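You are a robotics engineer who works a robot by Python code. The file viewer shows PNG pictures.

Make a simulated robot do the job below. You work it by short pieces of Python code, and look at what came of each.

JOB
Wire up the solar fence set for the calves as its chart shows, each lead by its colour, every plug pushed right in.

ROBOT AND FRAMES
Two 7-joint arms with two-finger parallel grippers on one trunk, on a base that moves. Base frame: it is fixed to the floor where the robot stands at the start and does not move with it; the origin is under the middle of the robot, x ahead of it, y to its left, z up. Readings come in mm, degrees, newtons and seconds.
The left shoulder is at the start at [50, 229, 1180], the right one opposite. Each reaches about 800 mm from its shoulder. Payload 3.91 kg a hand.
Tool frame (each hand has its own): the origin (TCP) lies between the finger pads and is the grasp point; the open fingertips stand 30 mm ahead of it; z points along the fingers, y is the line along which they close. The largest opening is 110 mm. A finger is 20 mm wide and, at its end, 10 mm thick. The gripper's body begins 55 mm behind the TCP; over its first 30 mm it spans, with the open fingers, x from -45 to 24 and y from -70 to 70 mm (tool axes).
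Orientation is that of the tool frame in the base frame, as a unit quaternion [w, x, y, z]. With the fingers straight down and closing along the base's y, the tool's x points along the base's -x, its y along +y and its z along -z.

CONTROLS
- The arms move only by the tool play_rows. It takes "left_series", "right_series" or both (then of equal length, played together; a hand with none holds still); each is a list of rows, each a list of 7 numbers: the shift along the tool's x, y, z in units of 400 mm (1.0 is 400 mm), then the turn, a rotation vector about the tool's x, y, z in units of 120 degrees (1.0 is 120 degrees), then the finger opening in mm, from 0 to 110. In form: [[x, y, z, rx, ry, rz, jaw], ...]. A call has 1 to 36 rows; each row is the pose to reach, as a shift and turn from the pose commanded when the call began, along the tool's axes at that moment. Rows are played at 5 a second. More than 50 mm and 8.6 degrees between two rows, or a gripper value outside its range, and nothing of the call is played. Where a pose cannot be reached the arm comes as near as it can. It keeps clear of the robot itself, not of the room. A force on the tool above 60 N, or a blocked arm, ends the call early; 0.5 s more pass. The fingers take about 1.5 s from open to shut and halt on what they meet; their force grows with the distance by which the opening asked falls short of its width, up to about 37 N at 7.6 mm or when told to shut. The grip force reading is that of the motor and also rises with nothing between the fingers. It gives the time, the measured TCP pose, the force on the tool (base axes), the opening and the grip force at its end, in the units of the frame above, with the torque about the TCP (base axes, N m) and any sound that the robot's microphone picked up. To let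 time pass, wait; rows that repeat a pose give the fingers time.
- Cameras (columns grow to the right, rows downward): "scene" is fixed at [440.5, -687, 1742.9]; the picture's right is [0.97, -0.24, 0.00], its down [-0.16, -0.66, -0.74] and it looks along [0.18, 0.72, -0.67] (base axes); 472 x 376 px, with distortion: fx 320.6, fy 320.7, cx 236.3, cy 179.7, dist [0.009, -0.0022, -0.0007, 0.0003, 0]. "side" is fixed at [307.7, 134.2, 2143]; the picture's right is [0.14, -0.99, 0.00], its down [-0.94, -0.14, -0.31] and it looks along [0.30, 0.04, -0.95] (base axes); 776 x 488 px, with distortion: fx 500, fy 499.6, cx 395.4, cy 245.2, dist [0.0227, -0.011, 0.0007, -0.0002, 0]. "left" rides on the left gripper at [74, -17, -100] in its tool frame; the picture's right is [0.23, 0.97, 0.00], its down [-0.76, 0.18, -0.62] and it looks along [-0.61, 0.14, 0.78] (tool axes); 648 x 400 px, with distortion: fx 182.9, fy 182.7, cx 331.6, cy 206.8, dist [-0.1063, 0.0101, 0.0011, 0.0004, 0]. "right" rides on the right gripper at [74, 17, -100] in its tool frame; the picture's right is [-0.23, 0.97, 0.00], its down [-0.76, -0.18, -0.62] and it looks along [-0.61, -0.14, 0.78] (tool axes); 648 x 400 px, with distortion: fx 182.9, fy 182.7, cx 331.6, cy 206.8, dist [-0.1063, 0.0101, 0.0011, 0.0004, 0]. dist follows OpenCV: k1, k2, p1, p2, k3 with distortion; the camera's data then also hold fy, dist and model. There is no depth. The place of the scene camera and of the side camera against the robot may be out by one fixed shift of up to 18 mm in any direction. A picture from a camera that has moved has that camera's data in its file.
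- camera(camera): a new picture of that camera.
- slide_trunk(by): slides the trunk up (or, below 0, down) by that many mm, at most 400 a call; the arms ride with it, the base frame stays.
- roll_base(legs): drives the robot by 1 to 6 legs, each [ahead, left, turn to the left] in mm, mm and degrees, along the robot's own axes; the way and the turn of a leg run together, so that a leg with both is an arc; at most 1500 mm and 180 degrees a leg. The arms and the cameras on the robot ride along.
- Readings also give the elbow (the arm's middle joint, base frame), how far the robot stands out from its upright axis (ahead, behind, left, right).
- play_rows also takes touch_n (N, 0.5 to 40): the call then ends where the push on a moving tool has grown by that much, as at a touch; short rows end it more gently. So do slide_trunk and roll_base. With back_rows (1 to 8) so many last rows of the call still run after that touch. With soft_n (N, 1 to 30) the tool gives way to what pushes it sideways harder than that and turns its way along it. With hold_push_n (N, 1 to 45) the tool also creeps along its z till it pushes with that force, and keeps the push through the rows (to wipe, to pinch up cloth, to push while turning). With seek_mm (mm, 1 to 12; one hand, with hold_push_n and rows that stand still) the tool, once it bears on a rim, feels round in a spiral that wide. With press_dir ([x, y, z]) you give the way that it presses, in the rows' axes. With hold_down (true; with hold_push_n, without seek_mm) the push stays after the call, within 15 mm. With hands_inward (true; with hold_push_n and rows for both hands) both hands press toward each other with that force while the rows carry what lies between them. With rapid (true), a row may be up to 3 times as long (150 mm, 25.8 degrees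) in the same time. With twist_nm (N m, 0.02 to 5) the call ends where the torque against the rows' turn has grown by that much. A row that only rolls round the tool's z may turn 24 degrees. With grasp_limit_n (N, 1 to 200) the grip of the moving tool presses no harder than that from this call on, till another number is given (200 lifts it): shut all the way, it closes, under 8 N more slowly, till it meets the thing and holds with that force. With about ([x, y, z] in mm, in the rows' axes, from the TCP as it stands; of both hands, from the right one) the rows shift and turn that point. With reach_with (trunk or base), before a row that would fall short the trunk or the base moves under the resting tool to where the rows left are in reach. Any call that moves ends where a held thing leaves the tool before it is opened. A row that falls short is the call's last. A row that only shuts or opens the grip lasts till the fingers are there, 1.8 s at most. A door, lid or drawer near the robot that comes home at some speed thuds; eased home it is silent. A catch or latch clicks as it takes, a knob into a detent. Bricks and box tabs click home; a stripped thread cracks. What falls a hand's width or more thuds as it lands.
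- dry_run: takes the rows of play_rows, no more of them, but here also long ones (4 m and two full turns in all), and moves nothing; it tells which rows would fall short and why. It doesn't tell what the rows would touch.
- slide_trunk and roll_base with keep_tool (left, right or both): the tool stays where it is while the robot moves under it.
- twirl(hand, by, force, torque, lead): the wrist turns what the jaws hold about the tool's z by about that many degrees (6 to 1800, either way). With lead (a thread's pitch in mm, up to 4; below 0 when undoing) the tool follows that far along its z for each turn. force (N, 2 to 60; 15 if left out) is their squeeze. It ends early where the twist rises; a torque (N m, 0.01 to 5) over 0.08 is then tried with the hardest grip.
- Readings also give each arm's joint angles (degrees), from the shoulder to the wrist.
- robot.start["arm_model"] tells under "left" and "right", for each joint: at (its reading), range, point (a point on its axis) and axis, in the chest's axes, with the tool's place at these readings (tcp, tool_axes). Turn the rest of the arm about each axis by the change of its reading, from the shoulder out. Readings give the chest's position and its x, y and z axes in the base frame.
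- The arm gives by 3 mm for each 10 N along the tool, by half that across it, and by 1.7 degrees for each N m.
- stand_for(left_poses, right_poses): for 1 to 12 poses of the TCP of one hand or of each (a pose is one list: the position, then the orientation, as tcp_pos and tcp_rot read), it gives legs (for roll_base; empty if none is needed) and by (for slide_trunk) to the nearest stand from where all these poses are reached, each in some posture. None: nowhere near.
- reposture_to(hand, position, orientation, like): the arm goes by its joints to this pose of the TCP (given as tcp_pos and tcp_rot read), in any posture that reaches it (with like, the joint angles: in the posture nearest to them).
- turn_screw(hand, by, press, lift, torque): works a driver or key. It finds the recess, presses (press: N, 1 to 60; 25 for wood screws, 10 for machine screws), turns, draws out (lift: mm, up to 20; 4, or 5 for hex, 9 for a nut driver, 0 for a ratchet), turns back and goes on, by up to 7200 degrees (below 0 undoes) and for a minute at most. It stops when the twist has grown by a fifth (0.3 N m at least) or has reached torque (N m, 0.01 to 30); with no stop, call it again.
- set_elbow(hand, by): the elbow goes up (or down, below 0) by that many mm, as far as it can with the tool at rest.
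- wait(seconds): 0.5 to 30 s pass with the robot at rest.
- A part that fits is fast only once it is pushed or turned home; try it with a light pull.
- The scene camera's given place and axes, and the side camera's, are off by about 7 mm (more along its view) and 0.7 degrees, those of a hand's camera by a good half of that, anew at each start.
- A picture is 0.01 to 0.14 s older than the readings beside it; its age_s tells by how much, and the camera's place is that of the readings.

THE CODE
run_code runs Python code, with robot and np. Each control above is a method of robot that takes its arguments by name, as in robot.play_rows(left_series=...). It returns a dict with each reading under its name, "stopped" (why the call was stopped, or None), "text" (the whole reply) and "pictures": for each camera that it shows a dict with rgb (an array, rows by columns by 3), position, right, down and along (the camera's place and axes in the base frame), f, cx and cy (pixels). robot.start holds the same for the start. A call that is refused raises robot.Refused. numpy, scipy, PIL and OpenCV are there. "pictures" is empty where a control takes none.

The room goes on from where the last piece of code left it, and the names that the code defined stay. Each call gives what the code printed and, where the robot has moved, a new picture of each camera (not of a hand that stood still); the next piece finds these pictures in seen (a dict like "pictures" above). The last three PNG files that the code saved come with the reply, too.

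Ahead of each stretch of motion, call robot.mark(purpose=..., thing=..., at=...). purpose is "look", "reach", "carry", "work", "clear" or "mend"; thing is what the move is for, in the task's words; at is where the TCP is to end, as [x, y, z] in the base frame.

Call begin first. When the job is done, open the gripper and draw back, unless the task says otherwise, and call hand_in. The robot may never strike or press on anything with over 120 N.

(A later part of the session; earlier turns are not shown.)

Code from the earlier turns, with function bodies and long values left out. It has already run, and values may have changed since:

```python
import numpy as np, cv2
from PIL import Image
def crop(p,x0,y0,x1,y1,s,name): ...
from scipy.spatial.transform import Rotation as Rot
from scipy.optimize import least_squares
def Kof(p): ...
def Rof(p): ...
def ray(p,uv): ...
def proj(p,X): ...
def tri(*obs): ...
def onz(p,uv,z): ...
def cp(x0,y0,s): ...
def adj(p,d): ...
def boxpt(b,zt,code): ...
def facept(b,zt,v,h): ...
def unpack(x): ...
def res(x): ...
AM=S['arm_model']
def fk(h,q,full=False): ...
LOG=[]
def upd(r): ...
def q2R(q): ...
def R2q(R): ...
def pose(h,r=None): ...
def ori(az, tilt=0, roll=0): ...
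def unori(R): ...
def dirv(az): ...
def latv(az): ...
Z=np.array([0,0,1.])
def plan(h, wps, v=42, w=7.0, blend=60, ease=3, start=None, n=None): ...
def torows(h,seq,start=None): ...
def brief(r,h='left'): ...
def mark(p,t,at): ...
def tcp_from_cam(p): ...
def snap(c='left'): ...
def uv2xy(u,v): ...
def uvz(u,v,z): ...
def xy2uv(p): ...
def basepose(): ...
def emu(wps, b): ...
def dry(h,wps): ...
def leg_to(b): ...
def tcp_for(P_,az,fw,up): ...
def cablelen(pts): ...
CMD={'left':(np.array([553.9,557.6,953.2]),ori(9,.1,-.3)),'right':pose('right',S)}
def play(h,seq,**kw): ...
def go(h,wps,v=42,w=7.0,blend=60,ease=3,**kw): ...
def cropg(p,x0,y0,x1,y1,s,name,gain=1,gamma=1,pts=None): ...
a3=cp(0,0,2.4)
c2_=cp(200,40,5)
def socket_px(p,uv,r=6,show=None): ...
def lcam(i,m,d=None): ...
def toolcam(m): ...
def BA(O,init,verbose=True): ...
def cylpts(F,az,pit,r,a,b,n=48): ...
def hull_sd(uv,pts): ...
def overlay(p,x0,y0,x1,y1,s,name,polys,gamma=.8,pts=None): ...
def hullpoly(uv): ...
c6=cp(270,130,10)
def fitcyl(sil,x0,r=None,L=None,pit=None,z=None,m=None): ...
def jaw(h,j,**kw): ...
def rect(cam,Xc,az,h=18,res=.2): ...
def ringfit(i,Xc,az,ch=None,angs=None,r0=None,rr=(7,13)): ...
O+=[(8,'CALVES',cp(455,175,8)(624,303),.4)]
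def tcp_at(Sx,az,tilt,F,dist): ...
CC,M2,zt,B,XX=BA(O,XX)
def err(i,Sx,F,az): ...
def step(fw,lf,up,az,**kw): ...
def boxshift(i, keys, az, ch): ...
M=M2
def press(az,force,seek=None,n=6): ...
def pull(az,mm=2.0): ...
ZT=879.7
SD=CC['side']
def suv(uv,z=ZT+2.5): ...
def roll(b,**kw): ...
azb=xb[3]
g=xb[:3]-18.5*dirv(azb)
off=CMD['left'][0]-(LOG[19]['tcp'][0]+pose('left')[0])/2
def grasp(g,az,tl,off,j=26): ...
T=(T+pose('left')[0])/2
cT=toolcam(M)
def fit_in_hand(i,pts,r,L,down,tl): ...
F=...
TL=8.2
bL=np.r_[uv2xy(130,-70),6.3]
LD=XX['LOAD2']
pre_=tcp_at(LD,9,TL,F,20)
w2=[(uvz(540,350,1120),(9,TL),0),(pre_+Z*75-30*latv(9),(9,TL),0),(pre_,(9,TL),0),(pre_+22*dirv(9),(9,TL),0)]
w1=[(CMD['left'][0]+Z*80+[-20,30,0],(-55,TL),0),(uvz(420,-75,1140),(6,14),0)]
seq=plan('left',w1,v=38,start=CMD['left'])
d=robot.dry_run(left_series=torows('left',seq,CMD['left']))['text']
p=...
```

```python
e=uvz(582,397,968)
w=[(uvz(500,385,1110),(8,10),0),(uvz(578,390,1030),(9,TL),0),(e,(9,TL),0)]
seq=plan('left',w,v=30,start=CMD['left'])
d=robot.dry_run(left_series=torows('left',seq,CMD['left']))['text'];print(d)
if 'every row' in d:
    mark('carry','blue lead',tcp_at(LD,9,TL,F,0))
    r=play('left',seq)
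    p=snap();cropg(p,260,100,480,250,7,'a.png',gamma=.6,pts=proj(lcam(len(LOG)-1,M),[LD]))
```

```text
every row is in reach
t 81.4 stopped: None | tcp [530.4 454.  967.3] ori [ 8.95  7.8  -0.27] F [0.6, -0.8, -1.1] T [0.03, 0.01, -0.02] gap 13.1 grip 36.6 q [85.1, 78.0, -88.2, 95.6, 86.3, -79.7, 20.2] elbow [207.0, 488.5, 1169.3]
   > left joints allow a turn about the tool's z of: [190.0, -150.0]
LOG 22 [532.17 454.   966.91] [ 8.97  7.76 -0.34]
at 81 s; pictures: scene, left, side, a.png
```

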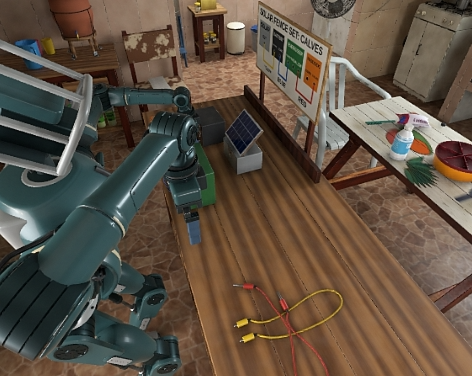

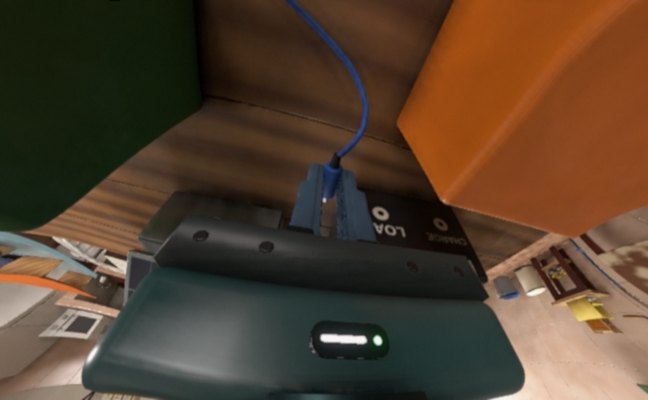

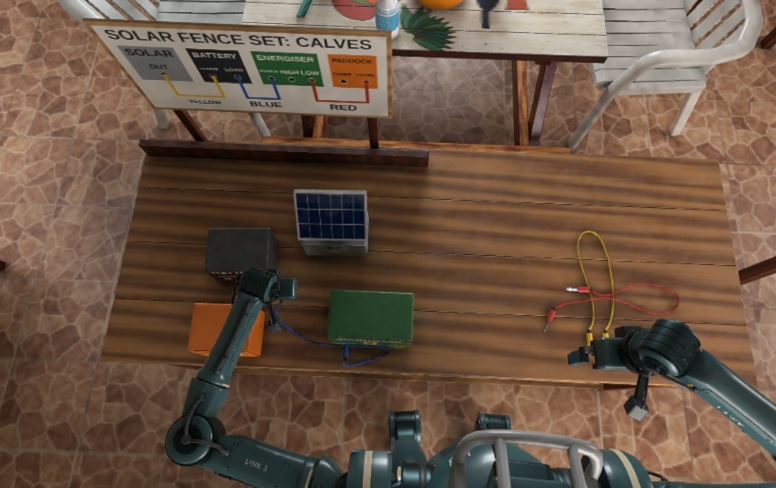

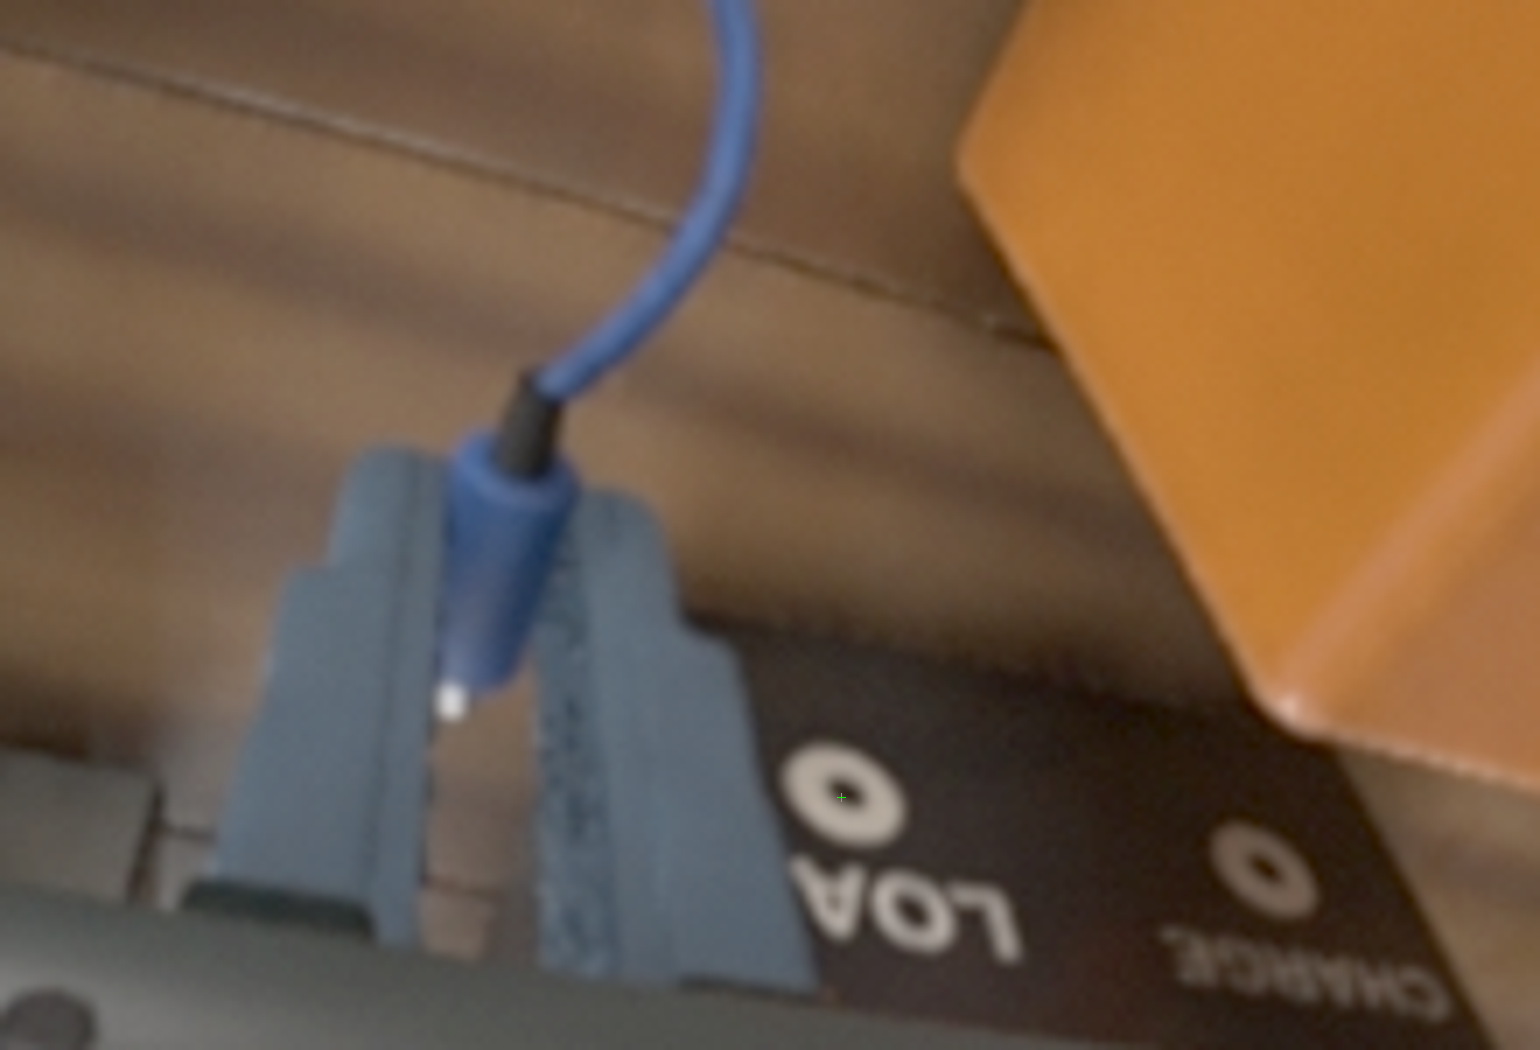

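```python
ZS=923.3
CH=LD+72*latv(9)
uvL,v1,_=ringfit(22,LD,9);uvC,v2,_=ringfit(22,CH,9);uvL1,v3,_=ringfit(21,LD,9)
Image.fromarray(np.hstack([v1,v2,v3])).save('a.png')
c=lcam(22,M);a=onz(c,uvL,ZS);b=onz(c,uvC,ZS);d=b-a;print(a,b,np.linalg.norm(d),np.degrees(np.arctan2(d[1],d[0]))-90)
O+=[(22,'LOAD2',uvL,.25),(22,'CHARGE2',uvC,.3),(21,'LOAD2',uvL1,.4)]
print(tri((lcam(22,M),uvL),(lcam(21,M),uvL1),(lcam(2,M),c2_(412,705)),(lcam(3,M),a3(1409,267))))
pts=[cp(260,100,7)(*u) for u in[(700,618),(900,655),(1100,690),(1240,712)]]
q=np.array([onz(c,u,ZT+2) for u in pts]);d=q[-1]-q[0];print(q,np.degrees(np.arctan2(d[1],d[0]))-90)
c=lcam(2,M);q=np.array([onz(c,c2_(*u),ZT+2) for u in[(285,580),(970,712)]]);d=q[-1]-q[0];print(q,np.degrees(np.arctan2(d[1],d[0]))-90)
```

```text
ring 22 right,down,r [-0.64  0.72  9.33] [568.59 524.21 923.35]
ring 22 right,down,r [-5.23  1.21  9.34] [556.61 599.85 922.87]
ring 21 right,down,r [-1.94 -0.71  9.96] [568.39 525.49 924.79]
[568.64 524.25 923.3 ] [556.27 599.29 923.3 ] 76.05486801224528 9.357451172165213
(array([568.88, 524.35, 923.64]), array([0.42, 1.57, 0.93, 0.71]))
[[575.97 506.69 881.7 ]
 [569.19 543.89 881.7 ]
 [561.29 583.34 881.7 ]
 [554.7  612.42 881.7 ]] 11.371402914608623
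[[576.61 489.59 881.7 ]
 [552.2  634.36 881.7 ]] 9.572798958043848
at 81 s; pictures: a.png
```

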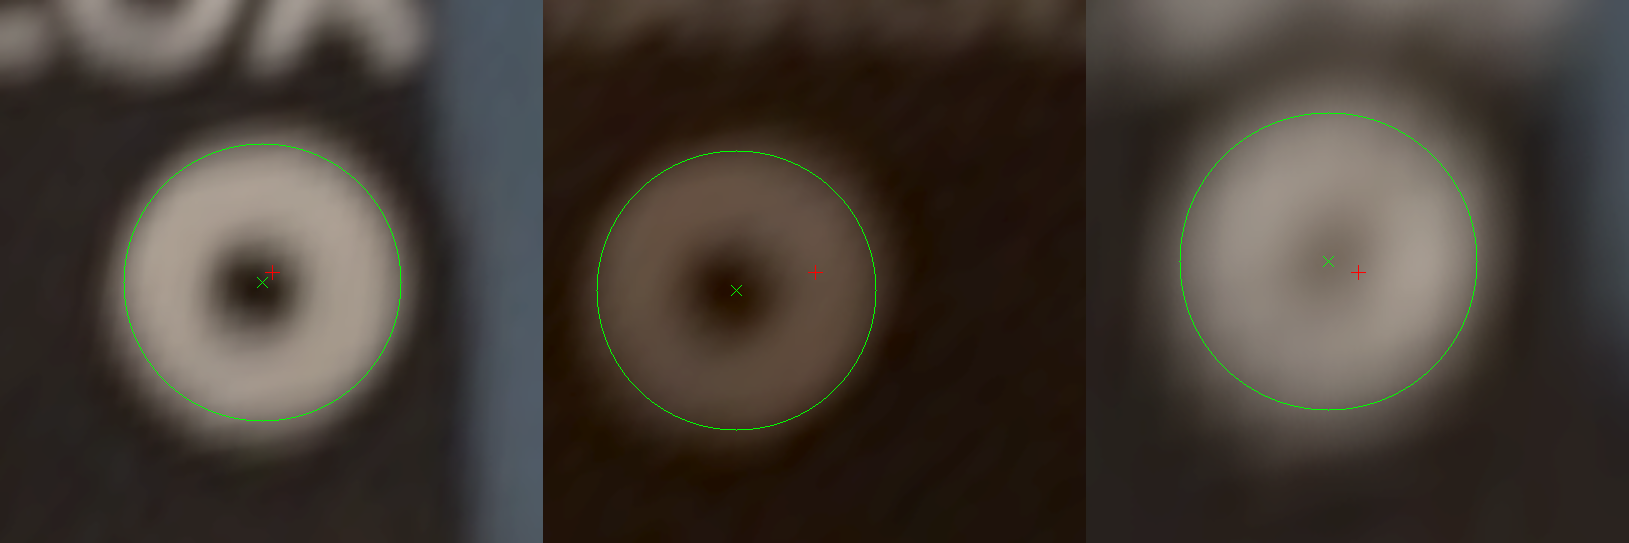

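```python
XX['LOAD2']=np.array([568.7,524.3,923.3]);XX['CHARGE2']=np.array([556.3,599.3,923.3]);AZ=9.4
off=CMD['left'][0]-(LOG[22]['tcp'][0]+pose('left')[0])/2;print(off)
e=tcp_at(XX['LOAD2'],AZ,TL,F,15)+off*.7
mark('carry','blue lead',e)
r=go('left',[(e-5*dirv(AZ)-15*latv(AZ)+Z*2,(AZ,TL+.3,.2),0),(e,(AZ,TL+.3,.2),0)],v=16,blend=20)
p=snap();i=len(LOG)-1;err(i,XX['LOAD2'],F,AZ)
uvC,v2,Xc=ringfit(i,XX['CHARGE2'],AZ)
Image.fromarray(v2).save('b.png')
cropg(p,280,130,440,240,9,'a.png',gamma=.6,pts=proj(lcam(i,M),[XX['LOAD2'],XX['CHARGE2']]))
```

```text
[3.64 4.47 0.9 ]
t 83.1 stopped: None | tcp [533.9 516.8 948.3] ori [9.21 7.95 0.05] F [0.7, -0.2, 0.5] T [-0.01, -0.02, 0.05] gap 13.0 grip 36.8 q [81.9, 77.4, -87.8, 82.9, 87.8, -76.3, 8.3] elbow [210.0, 483.9, 1166.2]
   > left joints allow a turn about the tool's z of: [180.0, -160.0]
LOG 23 [533.76 517.51 947.58] [ 9.2   7.88 -0.05]
socket from plug front (ahead,left,up) [17.61  1.33  0.98]
ring 23 right,down,r [-0.59 -0.14  9.35] [556.2  599.88 923.44]
at 83 s; pictures: scene, left, side, b.png, a.png
```

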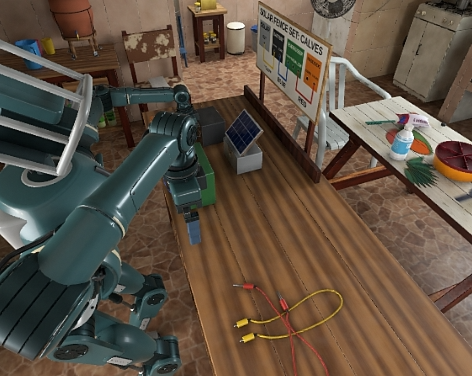

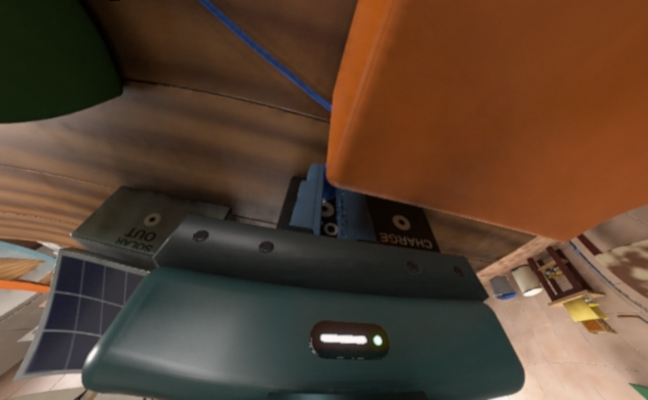

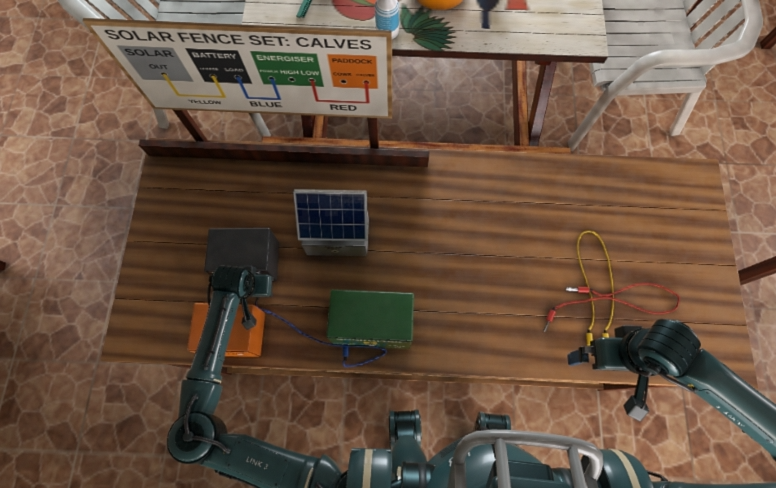

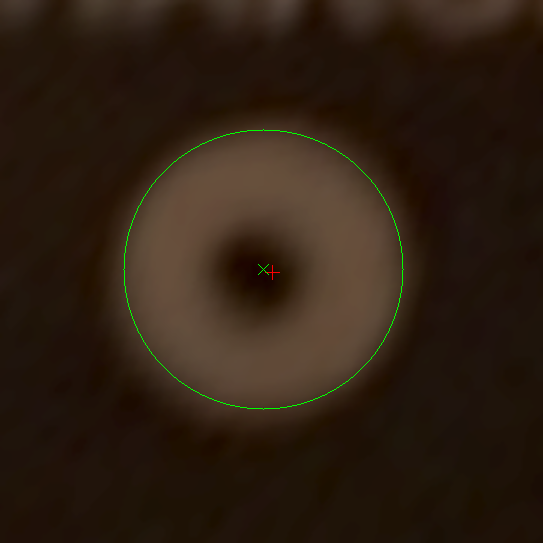

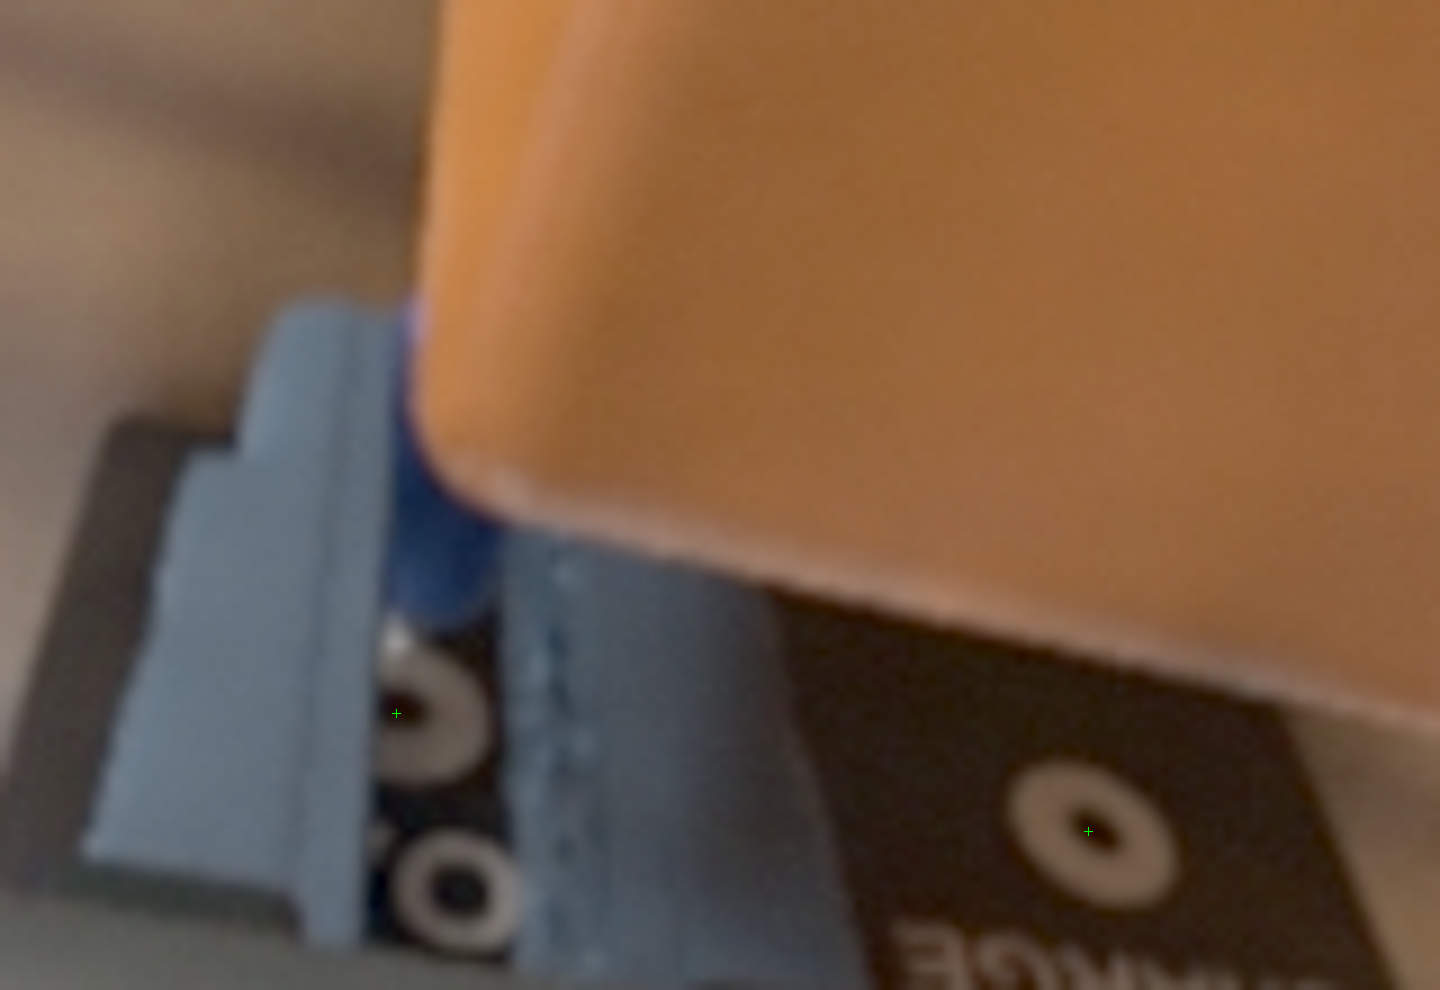

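```python
def pushin(o,az,pin,touch=12,over=3.5,fine=1.3):
    p0,R0=CMD['left'];c=p0+o[1]*latv(az)+o[2]*Z
    a=max(o[0]-pin-1,1);ss=list(np.linspace(0,a,max(2,int(np.ceil(a/3)))+1)[1:])
    n0=len(ss);ss+=list(np.arange(a+fine,o[0]+over,fine))
    seq=[(p0+(c-p0)*min(1,k/n0)+dirv(az)*s,R0,0) for k,s in enumerate(ss,1)]
    return play('left',seq,touch_n=touch)
mark('work','blue lead',tcp_at(XX['LOAD2'],AZ,TL,F,0))
r=pushin([17.6,1.5,.9],AZ,9)
p=snap();i=len(LOG)-1;err(i,XX['LOAD2'],F,AZ)
uvC,v2,Xc=ringfit(i,XX['CHARGE2'],AZ)
cropg(p,280,130,440,240,9,'a.png',gamma=.6,pts=proj(lcam(i,M),[XX['LOAD2'],XX['CHARGE2']]))
```

```text
t 85.1 stopped: stopped in row 8 (left hand): the force on the tool changed by as much as was asked; the commanded pose now lies on the row's line, as far along as the tool got | tcp [540.  520.8 947.6] ori [ 9.06  7.1  -0.33] F [-3.6, -1.1, 1.2] T [-0.06, 0.07, 0.02] gap 13.0 grip 36.7 q [81.8, 75.6, -87.3, 79.8, 88.5, -77.4, 6.7] elbow [220.8, 485.9, 1167.7]
   > left joints allow a turn about the tool's z of: [180.0, -160.0]
   > stopped in row 8 (left hand): the force on the tool changed by as much as was asked; the commanded pose now lies on the row's line, as far along as the tool got
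LOG 24 [540.6  520.17 949.25] [ 8.93  7.06 -0.34]
socket from plug front (ahead,left,up) [10.8   0.04 -0.43]
ring 24 right,down,r [-0.38 -0.77  9.33] [556.24 599.68 924.07]
at 85 s; pictures: scene, left, side, a.png
```

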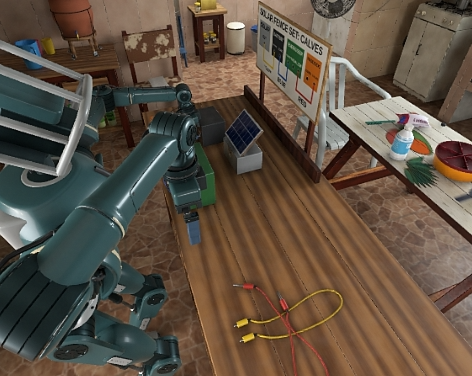

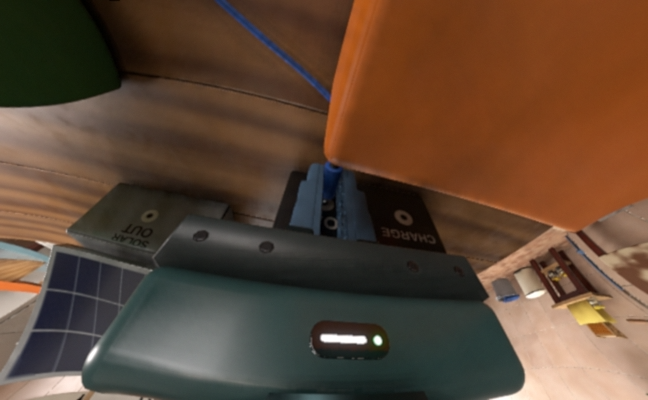

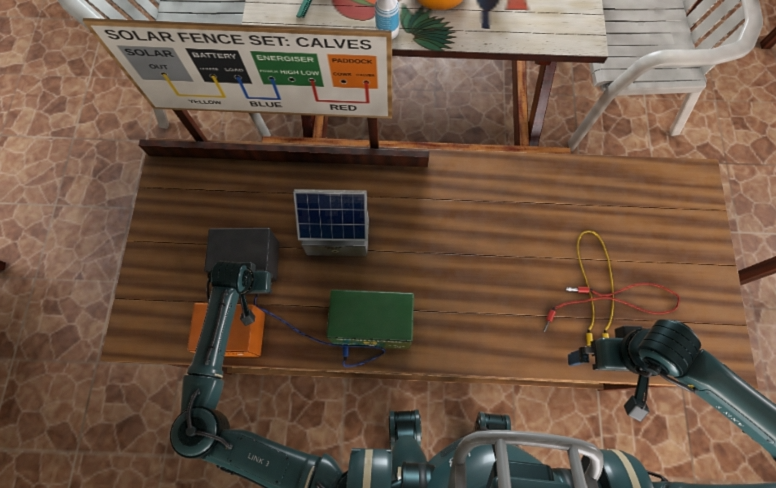

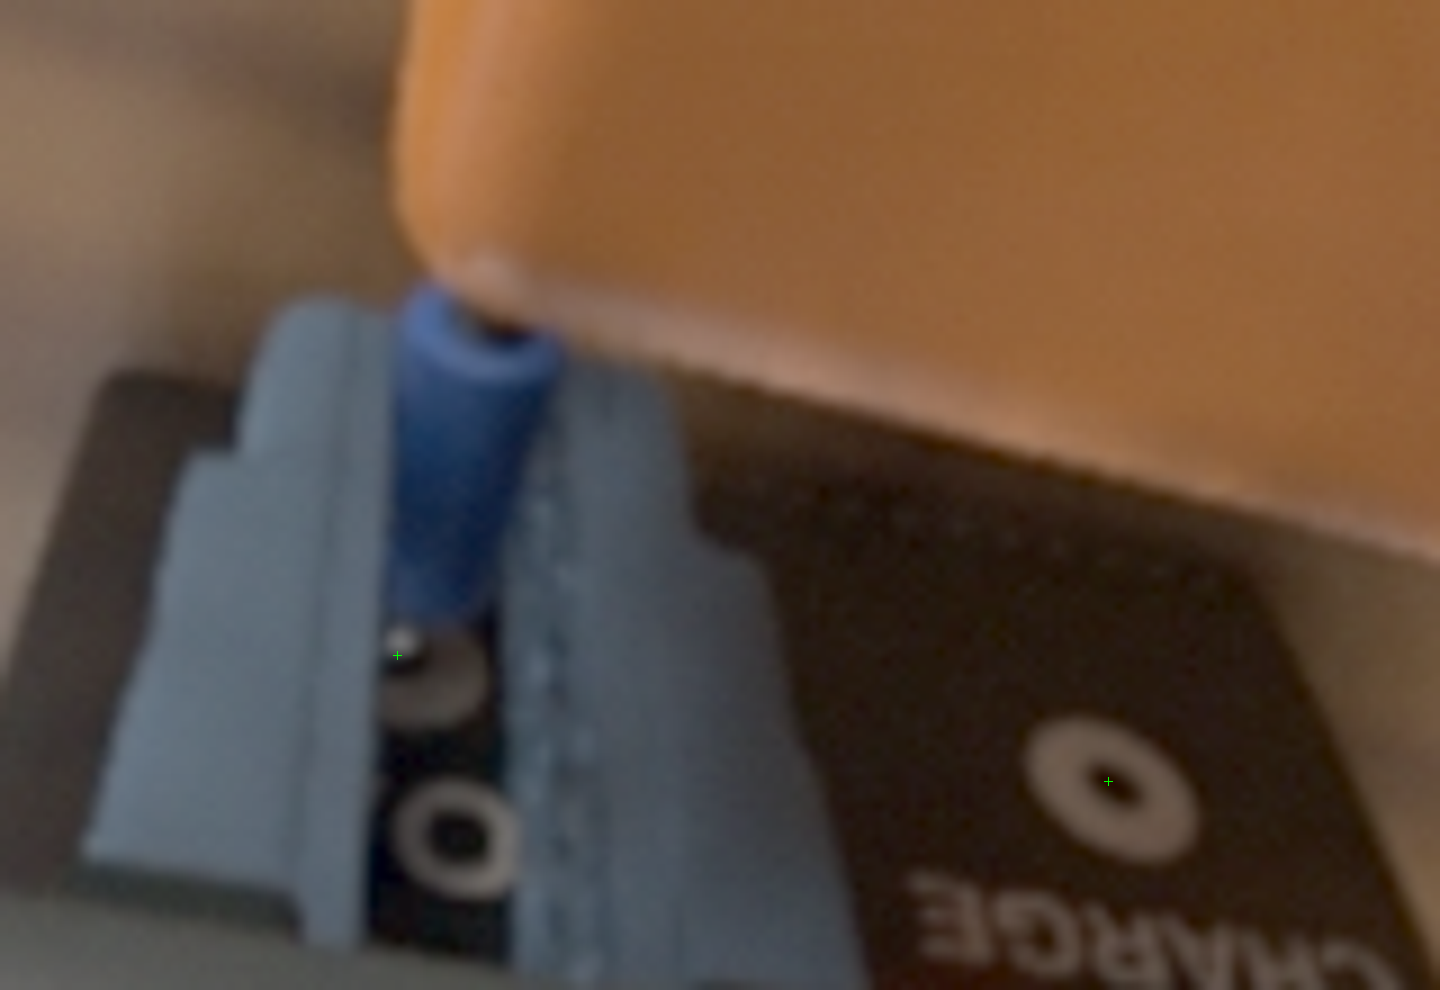

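```python
r=press(AZ,15,2.5)
p=snap();i=len(LOG)-1;err(i,XX['LOAD2'],F,AZ)
uvC,v2,Xc=ringfit(i,XX['CHARGE2'],AZ)
cropg(p,280,130,440,240,9,'a.png',gamma=.6,pts=proj(lcam(i,M),[XX['LOAD2'],XX['CHARGE2']]))
```

```text
t 91.2 stopped: stopped in row 6 (left hand): it sank and bears again, or is held from two sides; the commanded pose is now the measured one | tcp [551.8 519.9 951.3] ori [9.6  4.85 1.66] F [-4.1, -1.6, 1.7] T [-0.02, 0.0, -0.05] gap 13.0 grip 36.9 q [82.1, 72.2, -86.5, 76.6, 86.4, -81.0, 7.6] elbow [238.2, 481.1, 1160.2]
   > left joints allow a turn about the tool's z of: [180.0, -160.0]
   > the left tool went since the first touch: [10.3, 0.1, 3.3]
   > heard: snap
   > stopped in row 6 (left hand): it sank and bears again, or is held from two sides; the commanded pose is now the measured one
LOG 25 [550.26 521.54 950.47] [9.52 4.89 1.55]
socket from plug front (ahead,left,up) [ 2.02 -0.77 -1.01]
ring 25 right,down,r [-1.94  1.5   9.4 ] [555.98 601.22 921.8 ]
at 91 s; pictures: scene, left, side, a.png
```

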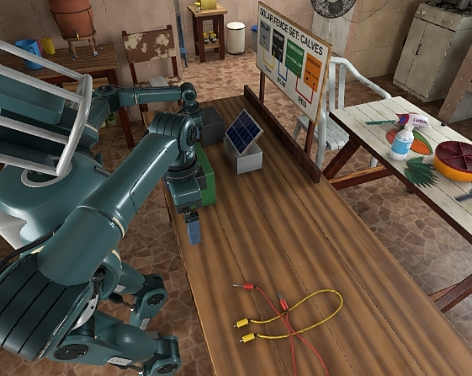

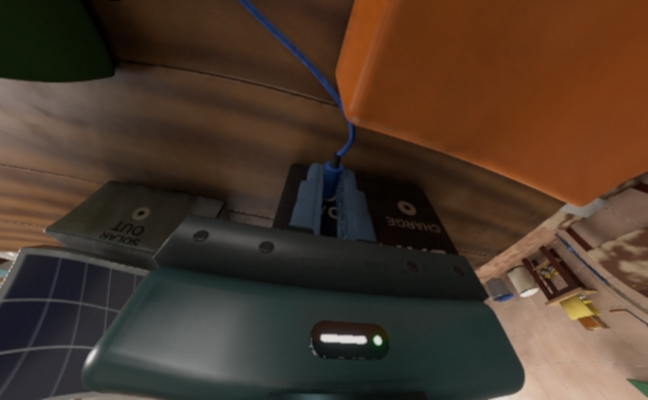

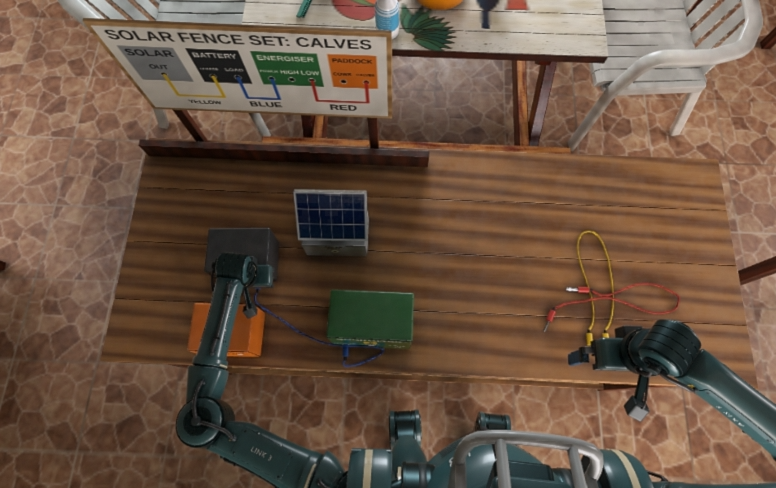

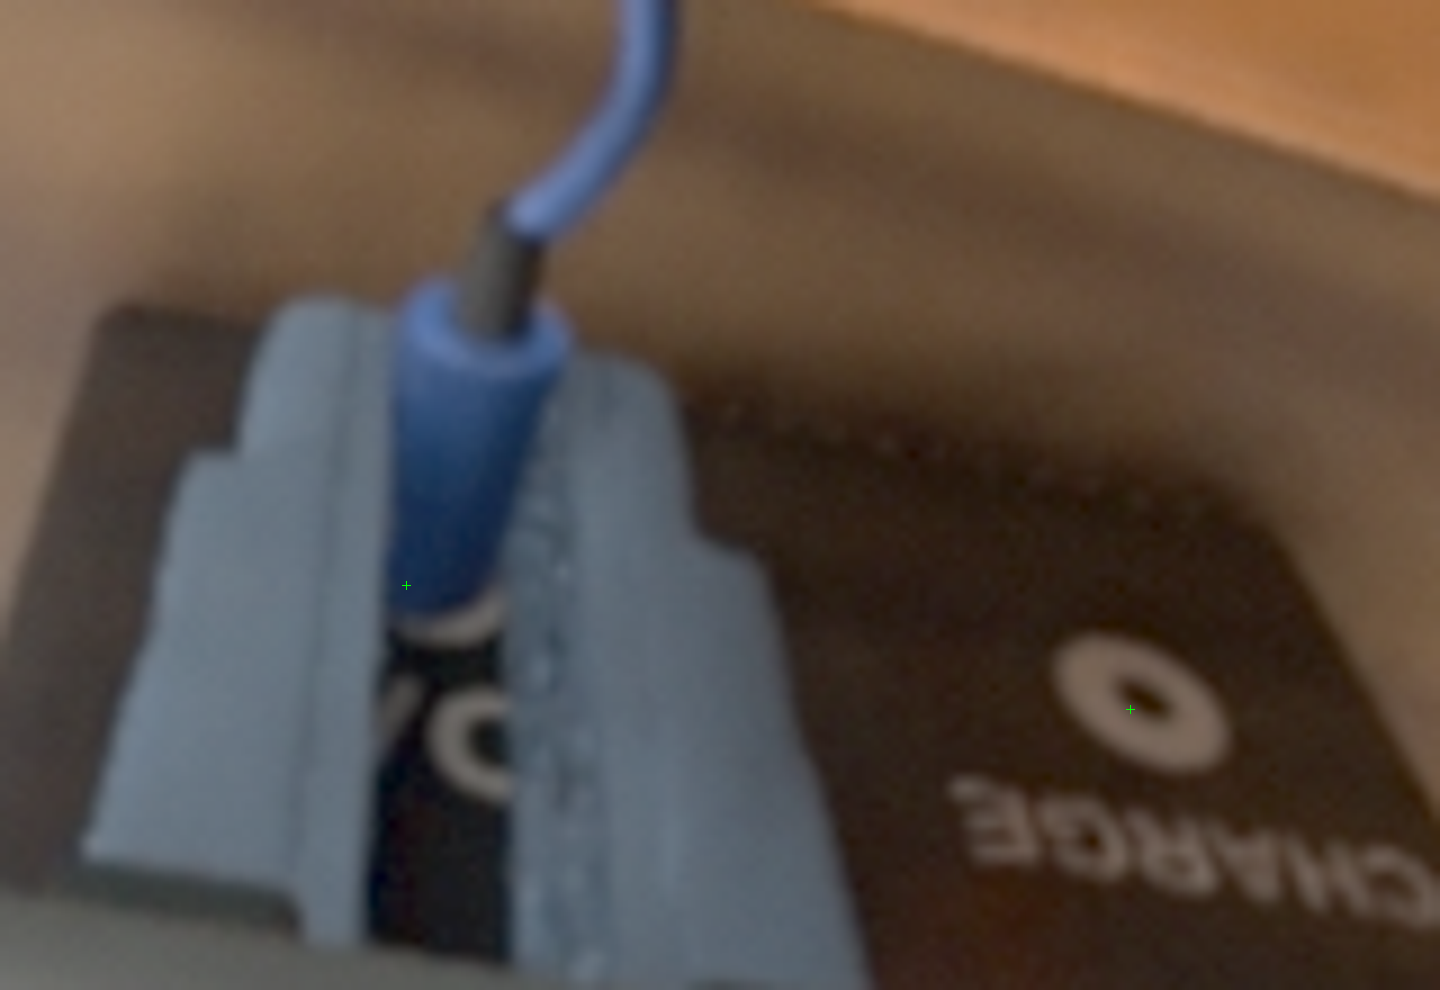

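```python
mark('work','blue lead',CMD['left'][0]-2*dirv(AZ))
r=pull(AZ,2.0)
p=snap();i=len(LOG)-1;uvC,v2,Xc=ringfit(i,XX['CHARGE2'],AZ);err(i,XX['LOAD2'],F,AZ)
ps=snap('side');cropg(ps,530,220,700,360,8,'a.png',gamma=.8)
pc=snap('scene');cropg(pc,220,270,360,376,9,'b.png',gamma=.8)
```

```text
t 92.2 stopped: None | tcp [551.6 519.8 951.2] ori [9.73 5.32 1.62] F [2.0, 0.3, 1.6] T [0.02, -0.1, -0.01] gap 13.1 grip 36.9 q [82.1, 72.6, -86.4, 77.2, 86.3, -80.6, 7.9] elbow [237.7, 481.9, 1167.6]
   > left joints allow a turn about the tool's z of: [180.0, -160.0]
pull N 2.0221421118864256
LOG 26 [550.87 521.45 952.34] [9.61 5.26 1.67]
ring 26 right,down,r [-1.17 -1.63  9.3 ] [556.11 600.45 924.93]
socket from plug front (ahead,left,up) [ 1.27 -0.66 -2.99]
at 92 s; pictures: scene, side, a.png, b.png
```

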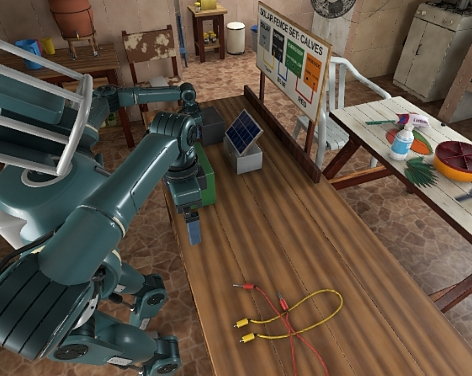

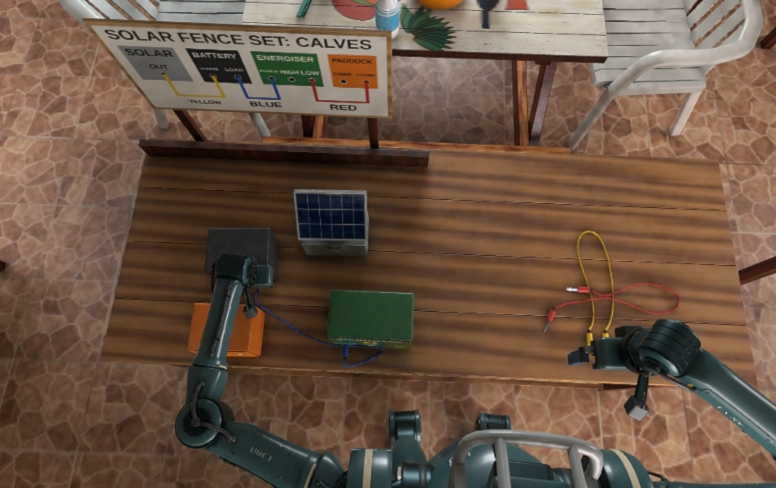

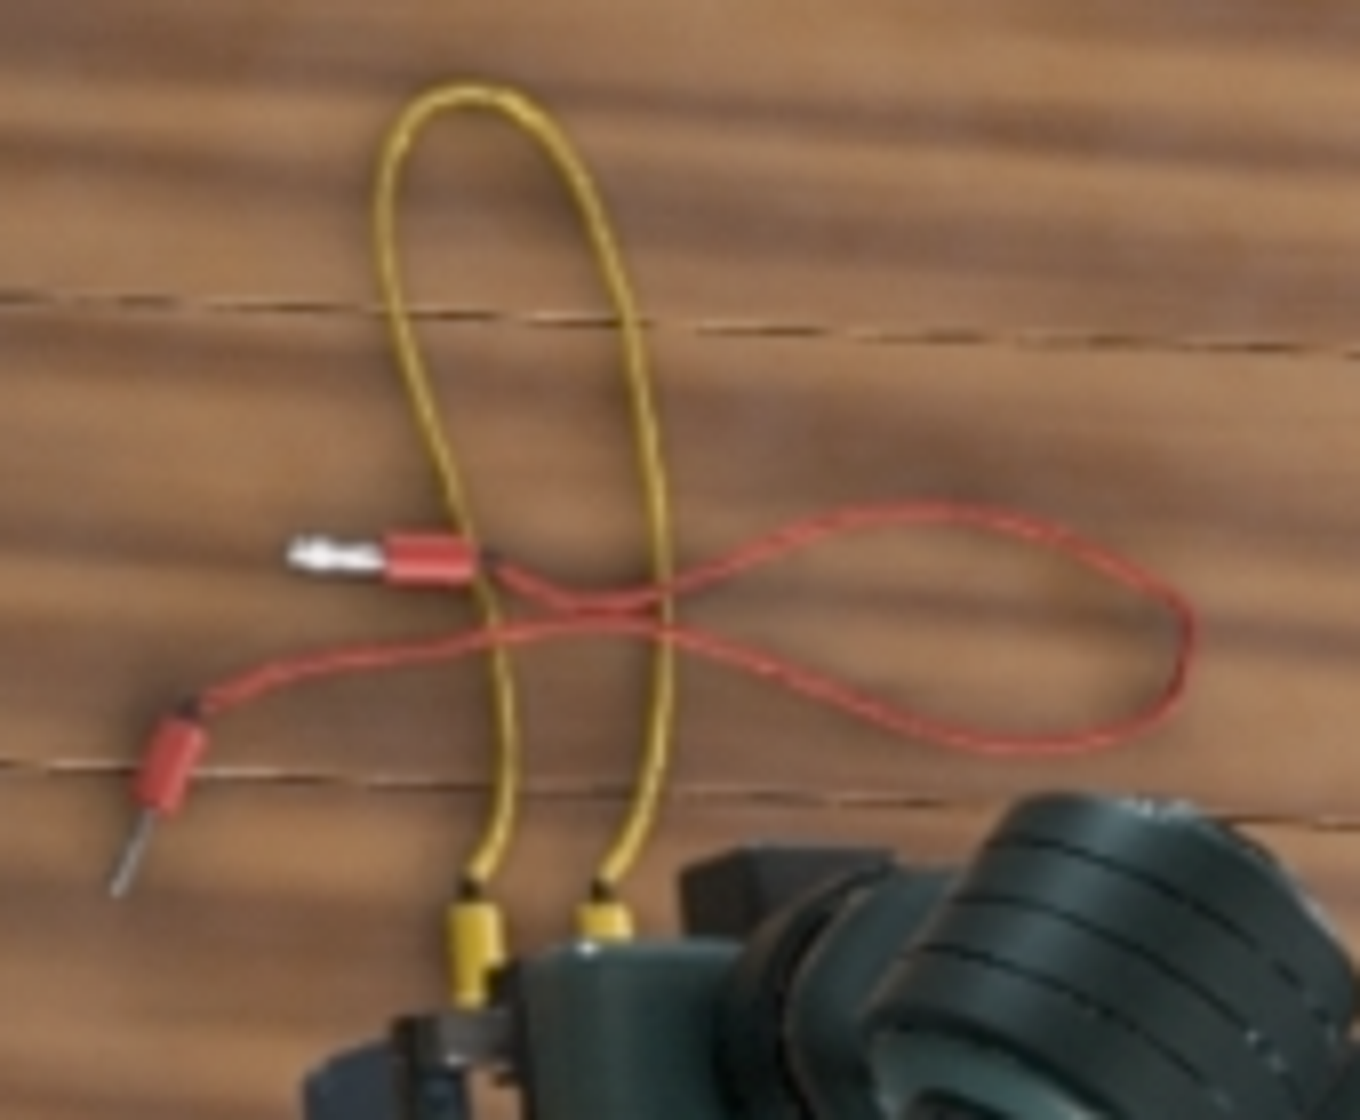

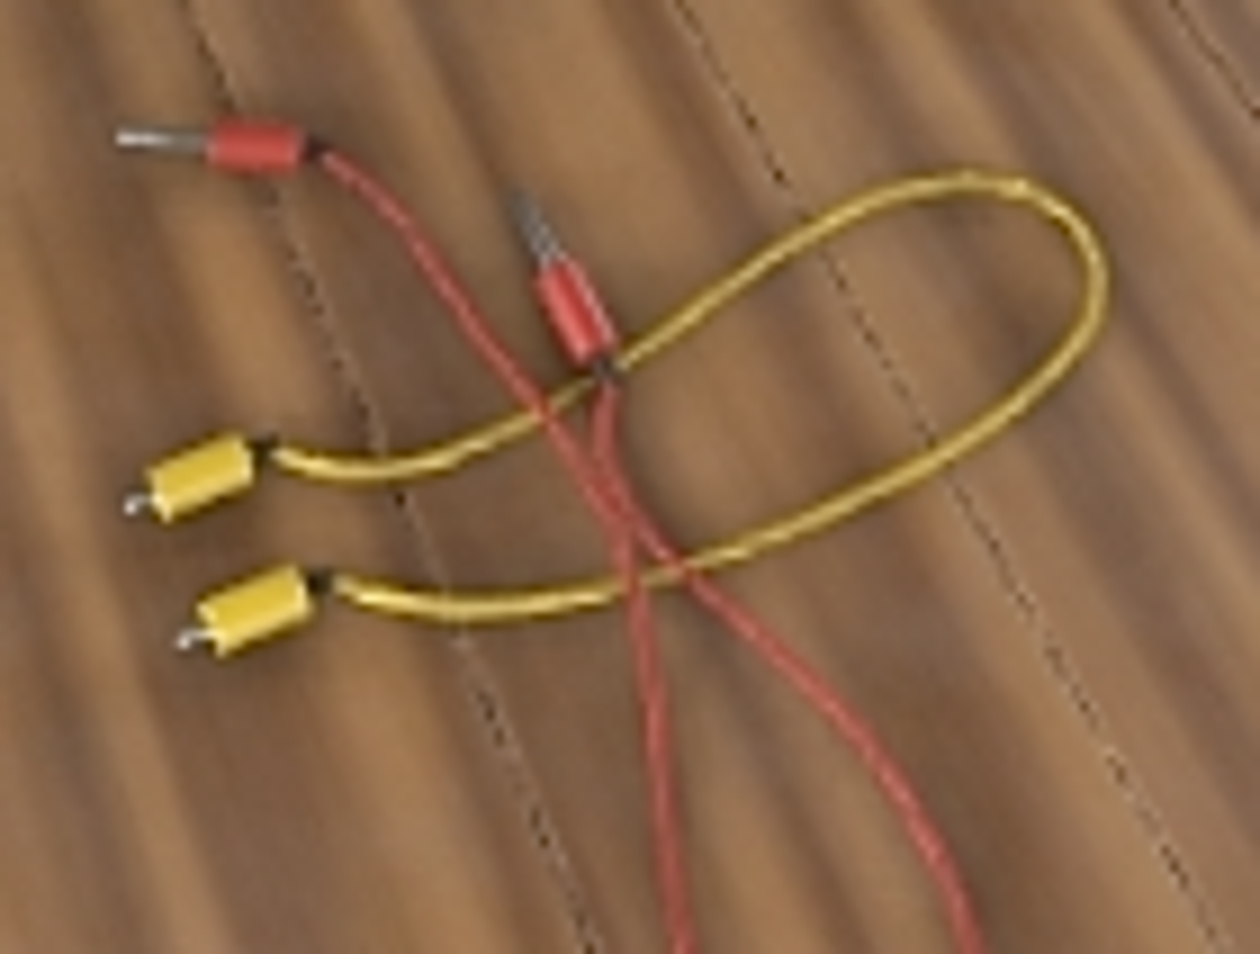

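```python
s8=cp(530,220,8);ZR=ZT+8.5
tp=onz(SD,s8(115,893),ZR);tl=onz(SD,s8(193,707),ZR);d=tp-tl;azr=np.degrees(np.arctan2(d[1],d[0]))-360
print(tp,tl,azr,np.linalg.norm(d),xy2uv(tl))
Fw=tp-29*dirv(azr);g=Fw-27*dirv(azr);g[2]=ZT+32
bR=np.r_[uv2xy(115,-430),6.3]
hov=g-25*dirv(azr)+Z*215
T=CMD['left'][0]
wA=[(T-6*dirv(AZ)+Z*50,(AZ,5),30),(T-15*dirv(AZ)+Z*160,(-15,5),30),(uvz(570,250,1130),(-100,15),30)]+emu([(hov,(azr,28),30)],bR)
Fr=np.array([-11.5,0,33.5])
low=tcp_at(XX['LOW'],6.1,28,Fr,0)
wB=[(g,(azr,28),30),(g+Z*110,(azr+40,20),0),(uvz(480,-100,1030),(-80,10),0),(uvz(405,10,1020),(-10,12),0),(low-70*dirv(6)-45*latv(6)+Z*25,(6,26),0),(low-42*dirv(6),(6,28),0),(low,(6,28),0)]
def dry(h,wps,sub=1):
    # split turns so that each row's turn is unambiguous
    p0,R0=CMD[h];prev=np.r_[p0,unori(R0)];out=[]
    for p,e,j in wps:
        cur=np.r_[p,(list(e)+[0,0])[:3]];n=int(np.ceil(abs(cur[3]-prev[3])/70+1e-9))
        for k in range(1,n+1):
            q=prev+(cur-prev)*k/n;out.append((q[:3],ori(*q[3:]),j))
        prev=cur
    print(len(out),robot.dry_run(**{h+'_series':torows(h,out,CMD[h])})['text'])
dry('left',wA+emu(wB,bR))
seq=plan('left',wA,start=CMD['left'],w=8,v=44);print(len(seq))
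```

```text
[ 546.32 -197.94  888.2 ] [ 608.54 -219.1   888.2 ] -198.78109948980656 65.71663885798512 [ 580.82 -284.55]
15 left hand would fall short: row 6, 7, 8 (row 6: joint 3, 7 at its end (1 is at the shoulder); short by 4.0 mm and 12.0 degrees; another posture of the arm reaches the last pose; with reach_with the robot looks for a place from which the rows are in reach)
30
at 92 s; pictures: scene, side
```

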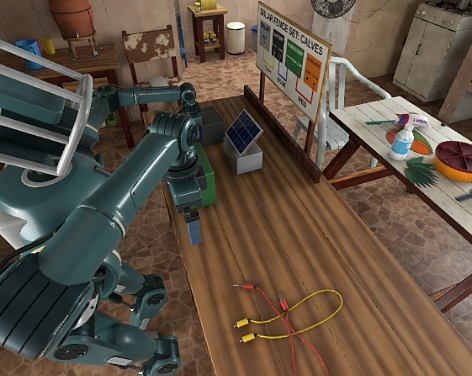

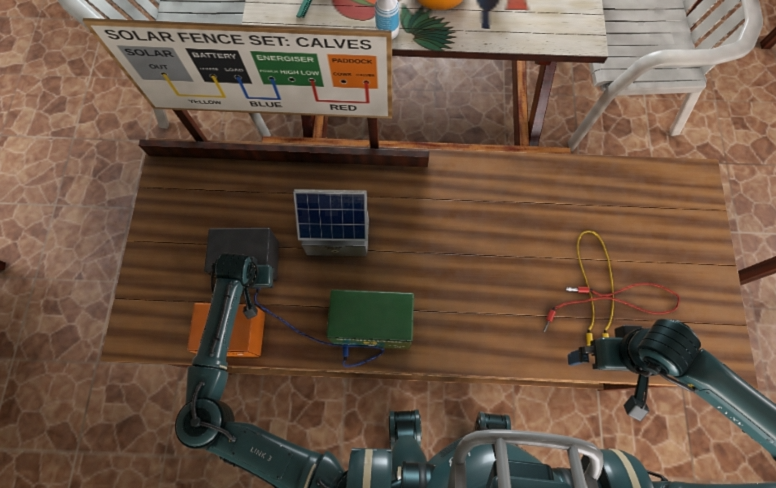

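```python
LIM=np.array(AM['left']['range'])
def ik(p,R,b,q0,h='left',chz=1180,pull=None):
    Rb=Rot.from_euler('z',b[2],degrees=True).as_matrix();pl_=Rb.T@(np.array(p)-[b[0],b[1],chz]);Rl=Rb.T@R;lim=np.array(AM[h]['range'])
    def rs(q):
        T,A,pts,_=fk(h,q,True)
        return np.r_[T-pl_,Rot.from_matrix(A@Rl.T).as_rotvec(degrees=True)*3,(pts[3][2]-(pull if pull is not None else -5))*.004]
    s=least_squares(rs,np.clip(q0,lim[:,0]+.1,lim[:,1]-.1),bounds=(lim[:,0],lim[:,1]),max_nfev=60)
    return s.x,np.linalg.norm(s.fun[:6]),fk(h,s.x,True)[2][3]
tp2=onz(SD,s8(290,555),ZR);tl2=onz(SD,s8(495,565),ZR);d=tp2-tl2;az2=np.degrees(np.arctan2(d[1],d[0]));print(az2,xy2uv(tl2))
g2=tp2-29*dirv(az2)-26*dirv(az2);g2[2]=ZT+32
np.set_printoptions(precision=0)
for bu,bv in[(115,-500),(115,-430),(115,-380),(100,-330),(115,-250)]:
    b=np.r_[uv2xy(bu,bv),6.3];print('base',bu,bv)
    for nm,pp,az,tl_,q7 in[('r1',g,azr,23,-140),('r1v',g,azr,5,-140),('r2',g2,az2,26,140),('LOWpre',low-42*dirv(6),6,25,0)]:
        q,e,el=ik(pp,ori(az,tl_),b,[90,30,-95,90,90,-85,q7]);print('  ',nm,q,round(e,1),el)
np.set_printoptions(precision=2)
```

```text
95.69690847604402 [ 630.54 -383.29]
base 115 -500
   r1 [  90.   34. -108.   82.  101.  -94. -158.] 0.0 [317. 387.  -5.]
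   r1v [  90.   45. -104.   98.   90.  -80. -152.] 0.0 [283. 434.  -5.]
   r2 [  90.   13. -109.   74.   83.  -94.  151.] 0.0 [356. 281.  -5.]
   LOWpre [  90.  118. -101.  102.   95.  -55.  -18.] 0.0 [-76. 513.  -5.]
base 115 -430
   r1 [  90.   24. -108.   79.  105.  -93. -152.] 0.0 [341. 339.  -5.]
   r1v [  90.   35. -104.   96.   92.  -80. -144.] 0.0 [316. 389.  -5.]
   r2 [  90.    1. -111.   64.   88.  -94.  152.] 0.0 [360. 214.  -5.]
   LOWpre [  90.  120. -102.  118.   86.  -55.   -3.] 0.0 [-90. 506.  -5.]
base 115 -380
   r1 [  90.   16. -108.   75.  107.  -92. -149.] 0.0 [353. 299.  -5.]
   r1v [  90.   27. -104.   93.   93.  -80. -140.] 0.0 [336. 350.  -5.]
   r2 [  91.  -10. -115.   53.   93.  -93.  151.] 0.0 [353. 159.  -5.]
   LOWpre [  90.  121. -103.  127.   78.  -55.    8.] 0.0 [-91. 506.  -5.]
base 100 -330
   r1 [  89.    6. -108.   63.  109.  -93. -151.] 0.0 [360. 245. -11.]
   r1v [  90.   17. -105.   84.   95.  -79. -139.] 0.0 [352. 301.  -5.]
   r2 [  79.  -23.  -90.   26.   64. -102.  139.] 1.5 [322.  89. -55.]
   LOWpre [  90.  116. -104.  134.   71.  -57.   23.] 0.0 [-66. 517.  -5.]
base 115 -250
   r1 [  90.   -7. -112.   53.  115.  -92. -149.] 0.0 [355. 172.  -9.]
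   r1v [  90.    4. -105.   76.   97.  -79. -134.] 0.0 [361. 232.  -5.]
   r2 [ 79. -23. -90.  38.  67. -98. 149.] 37.5 [322.  89. -54.]
   LOWpre [ 70. 108. -90. 144.  63. -55.  43.] 12.8 [-24. 530.  27.]
at 92 s; pictures: none, as the robot has not moved
```

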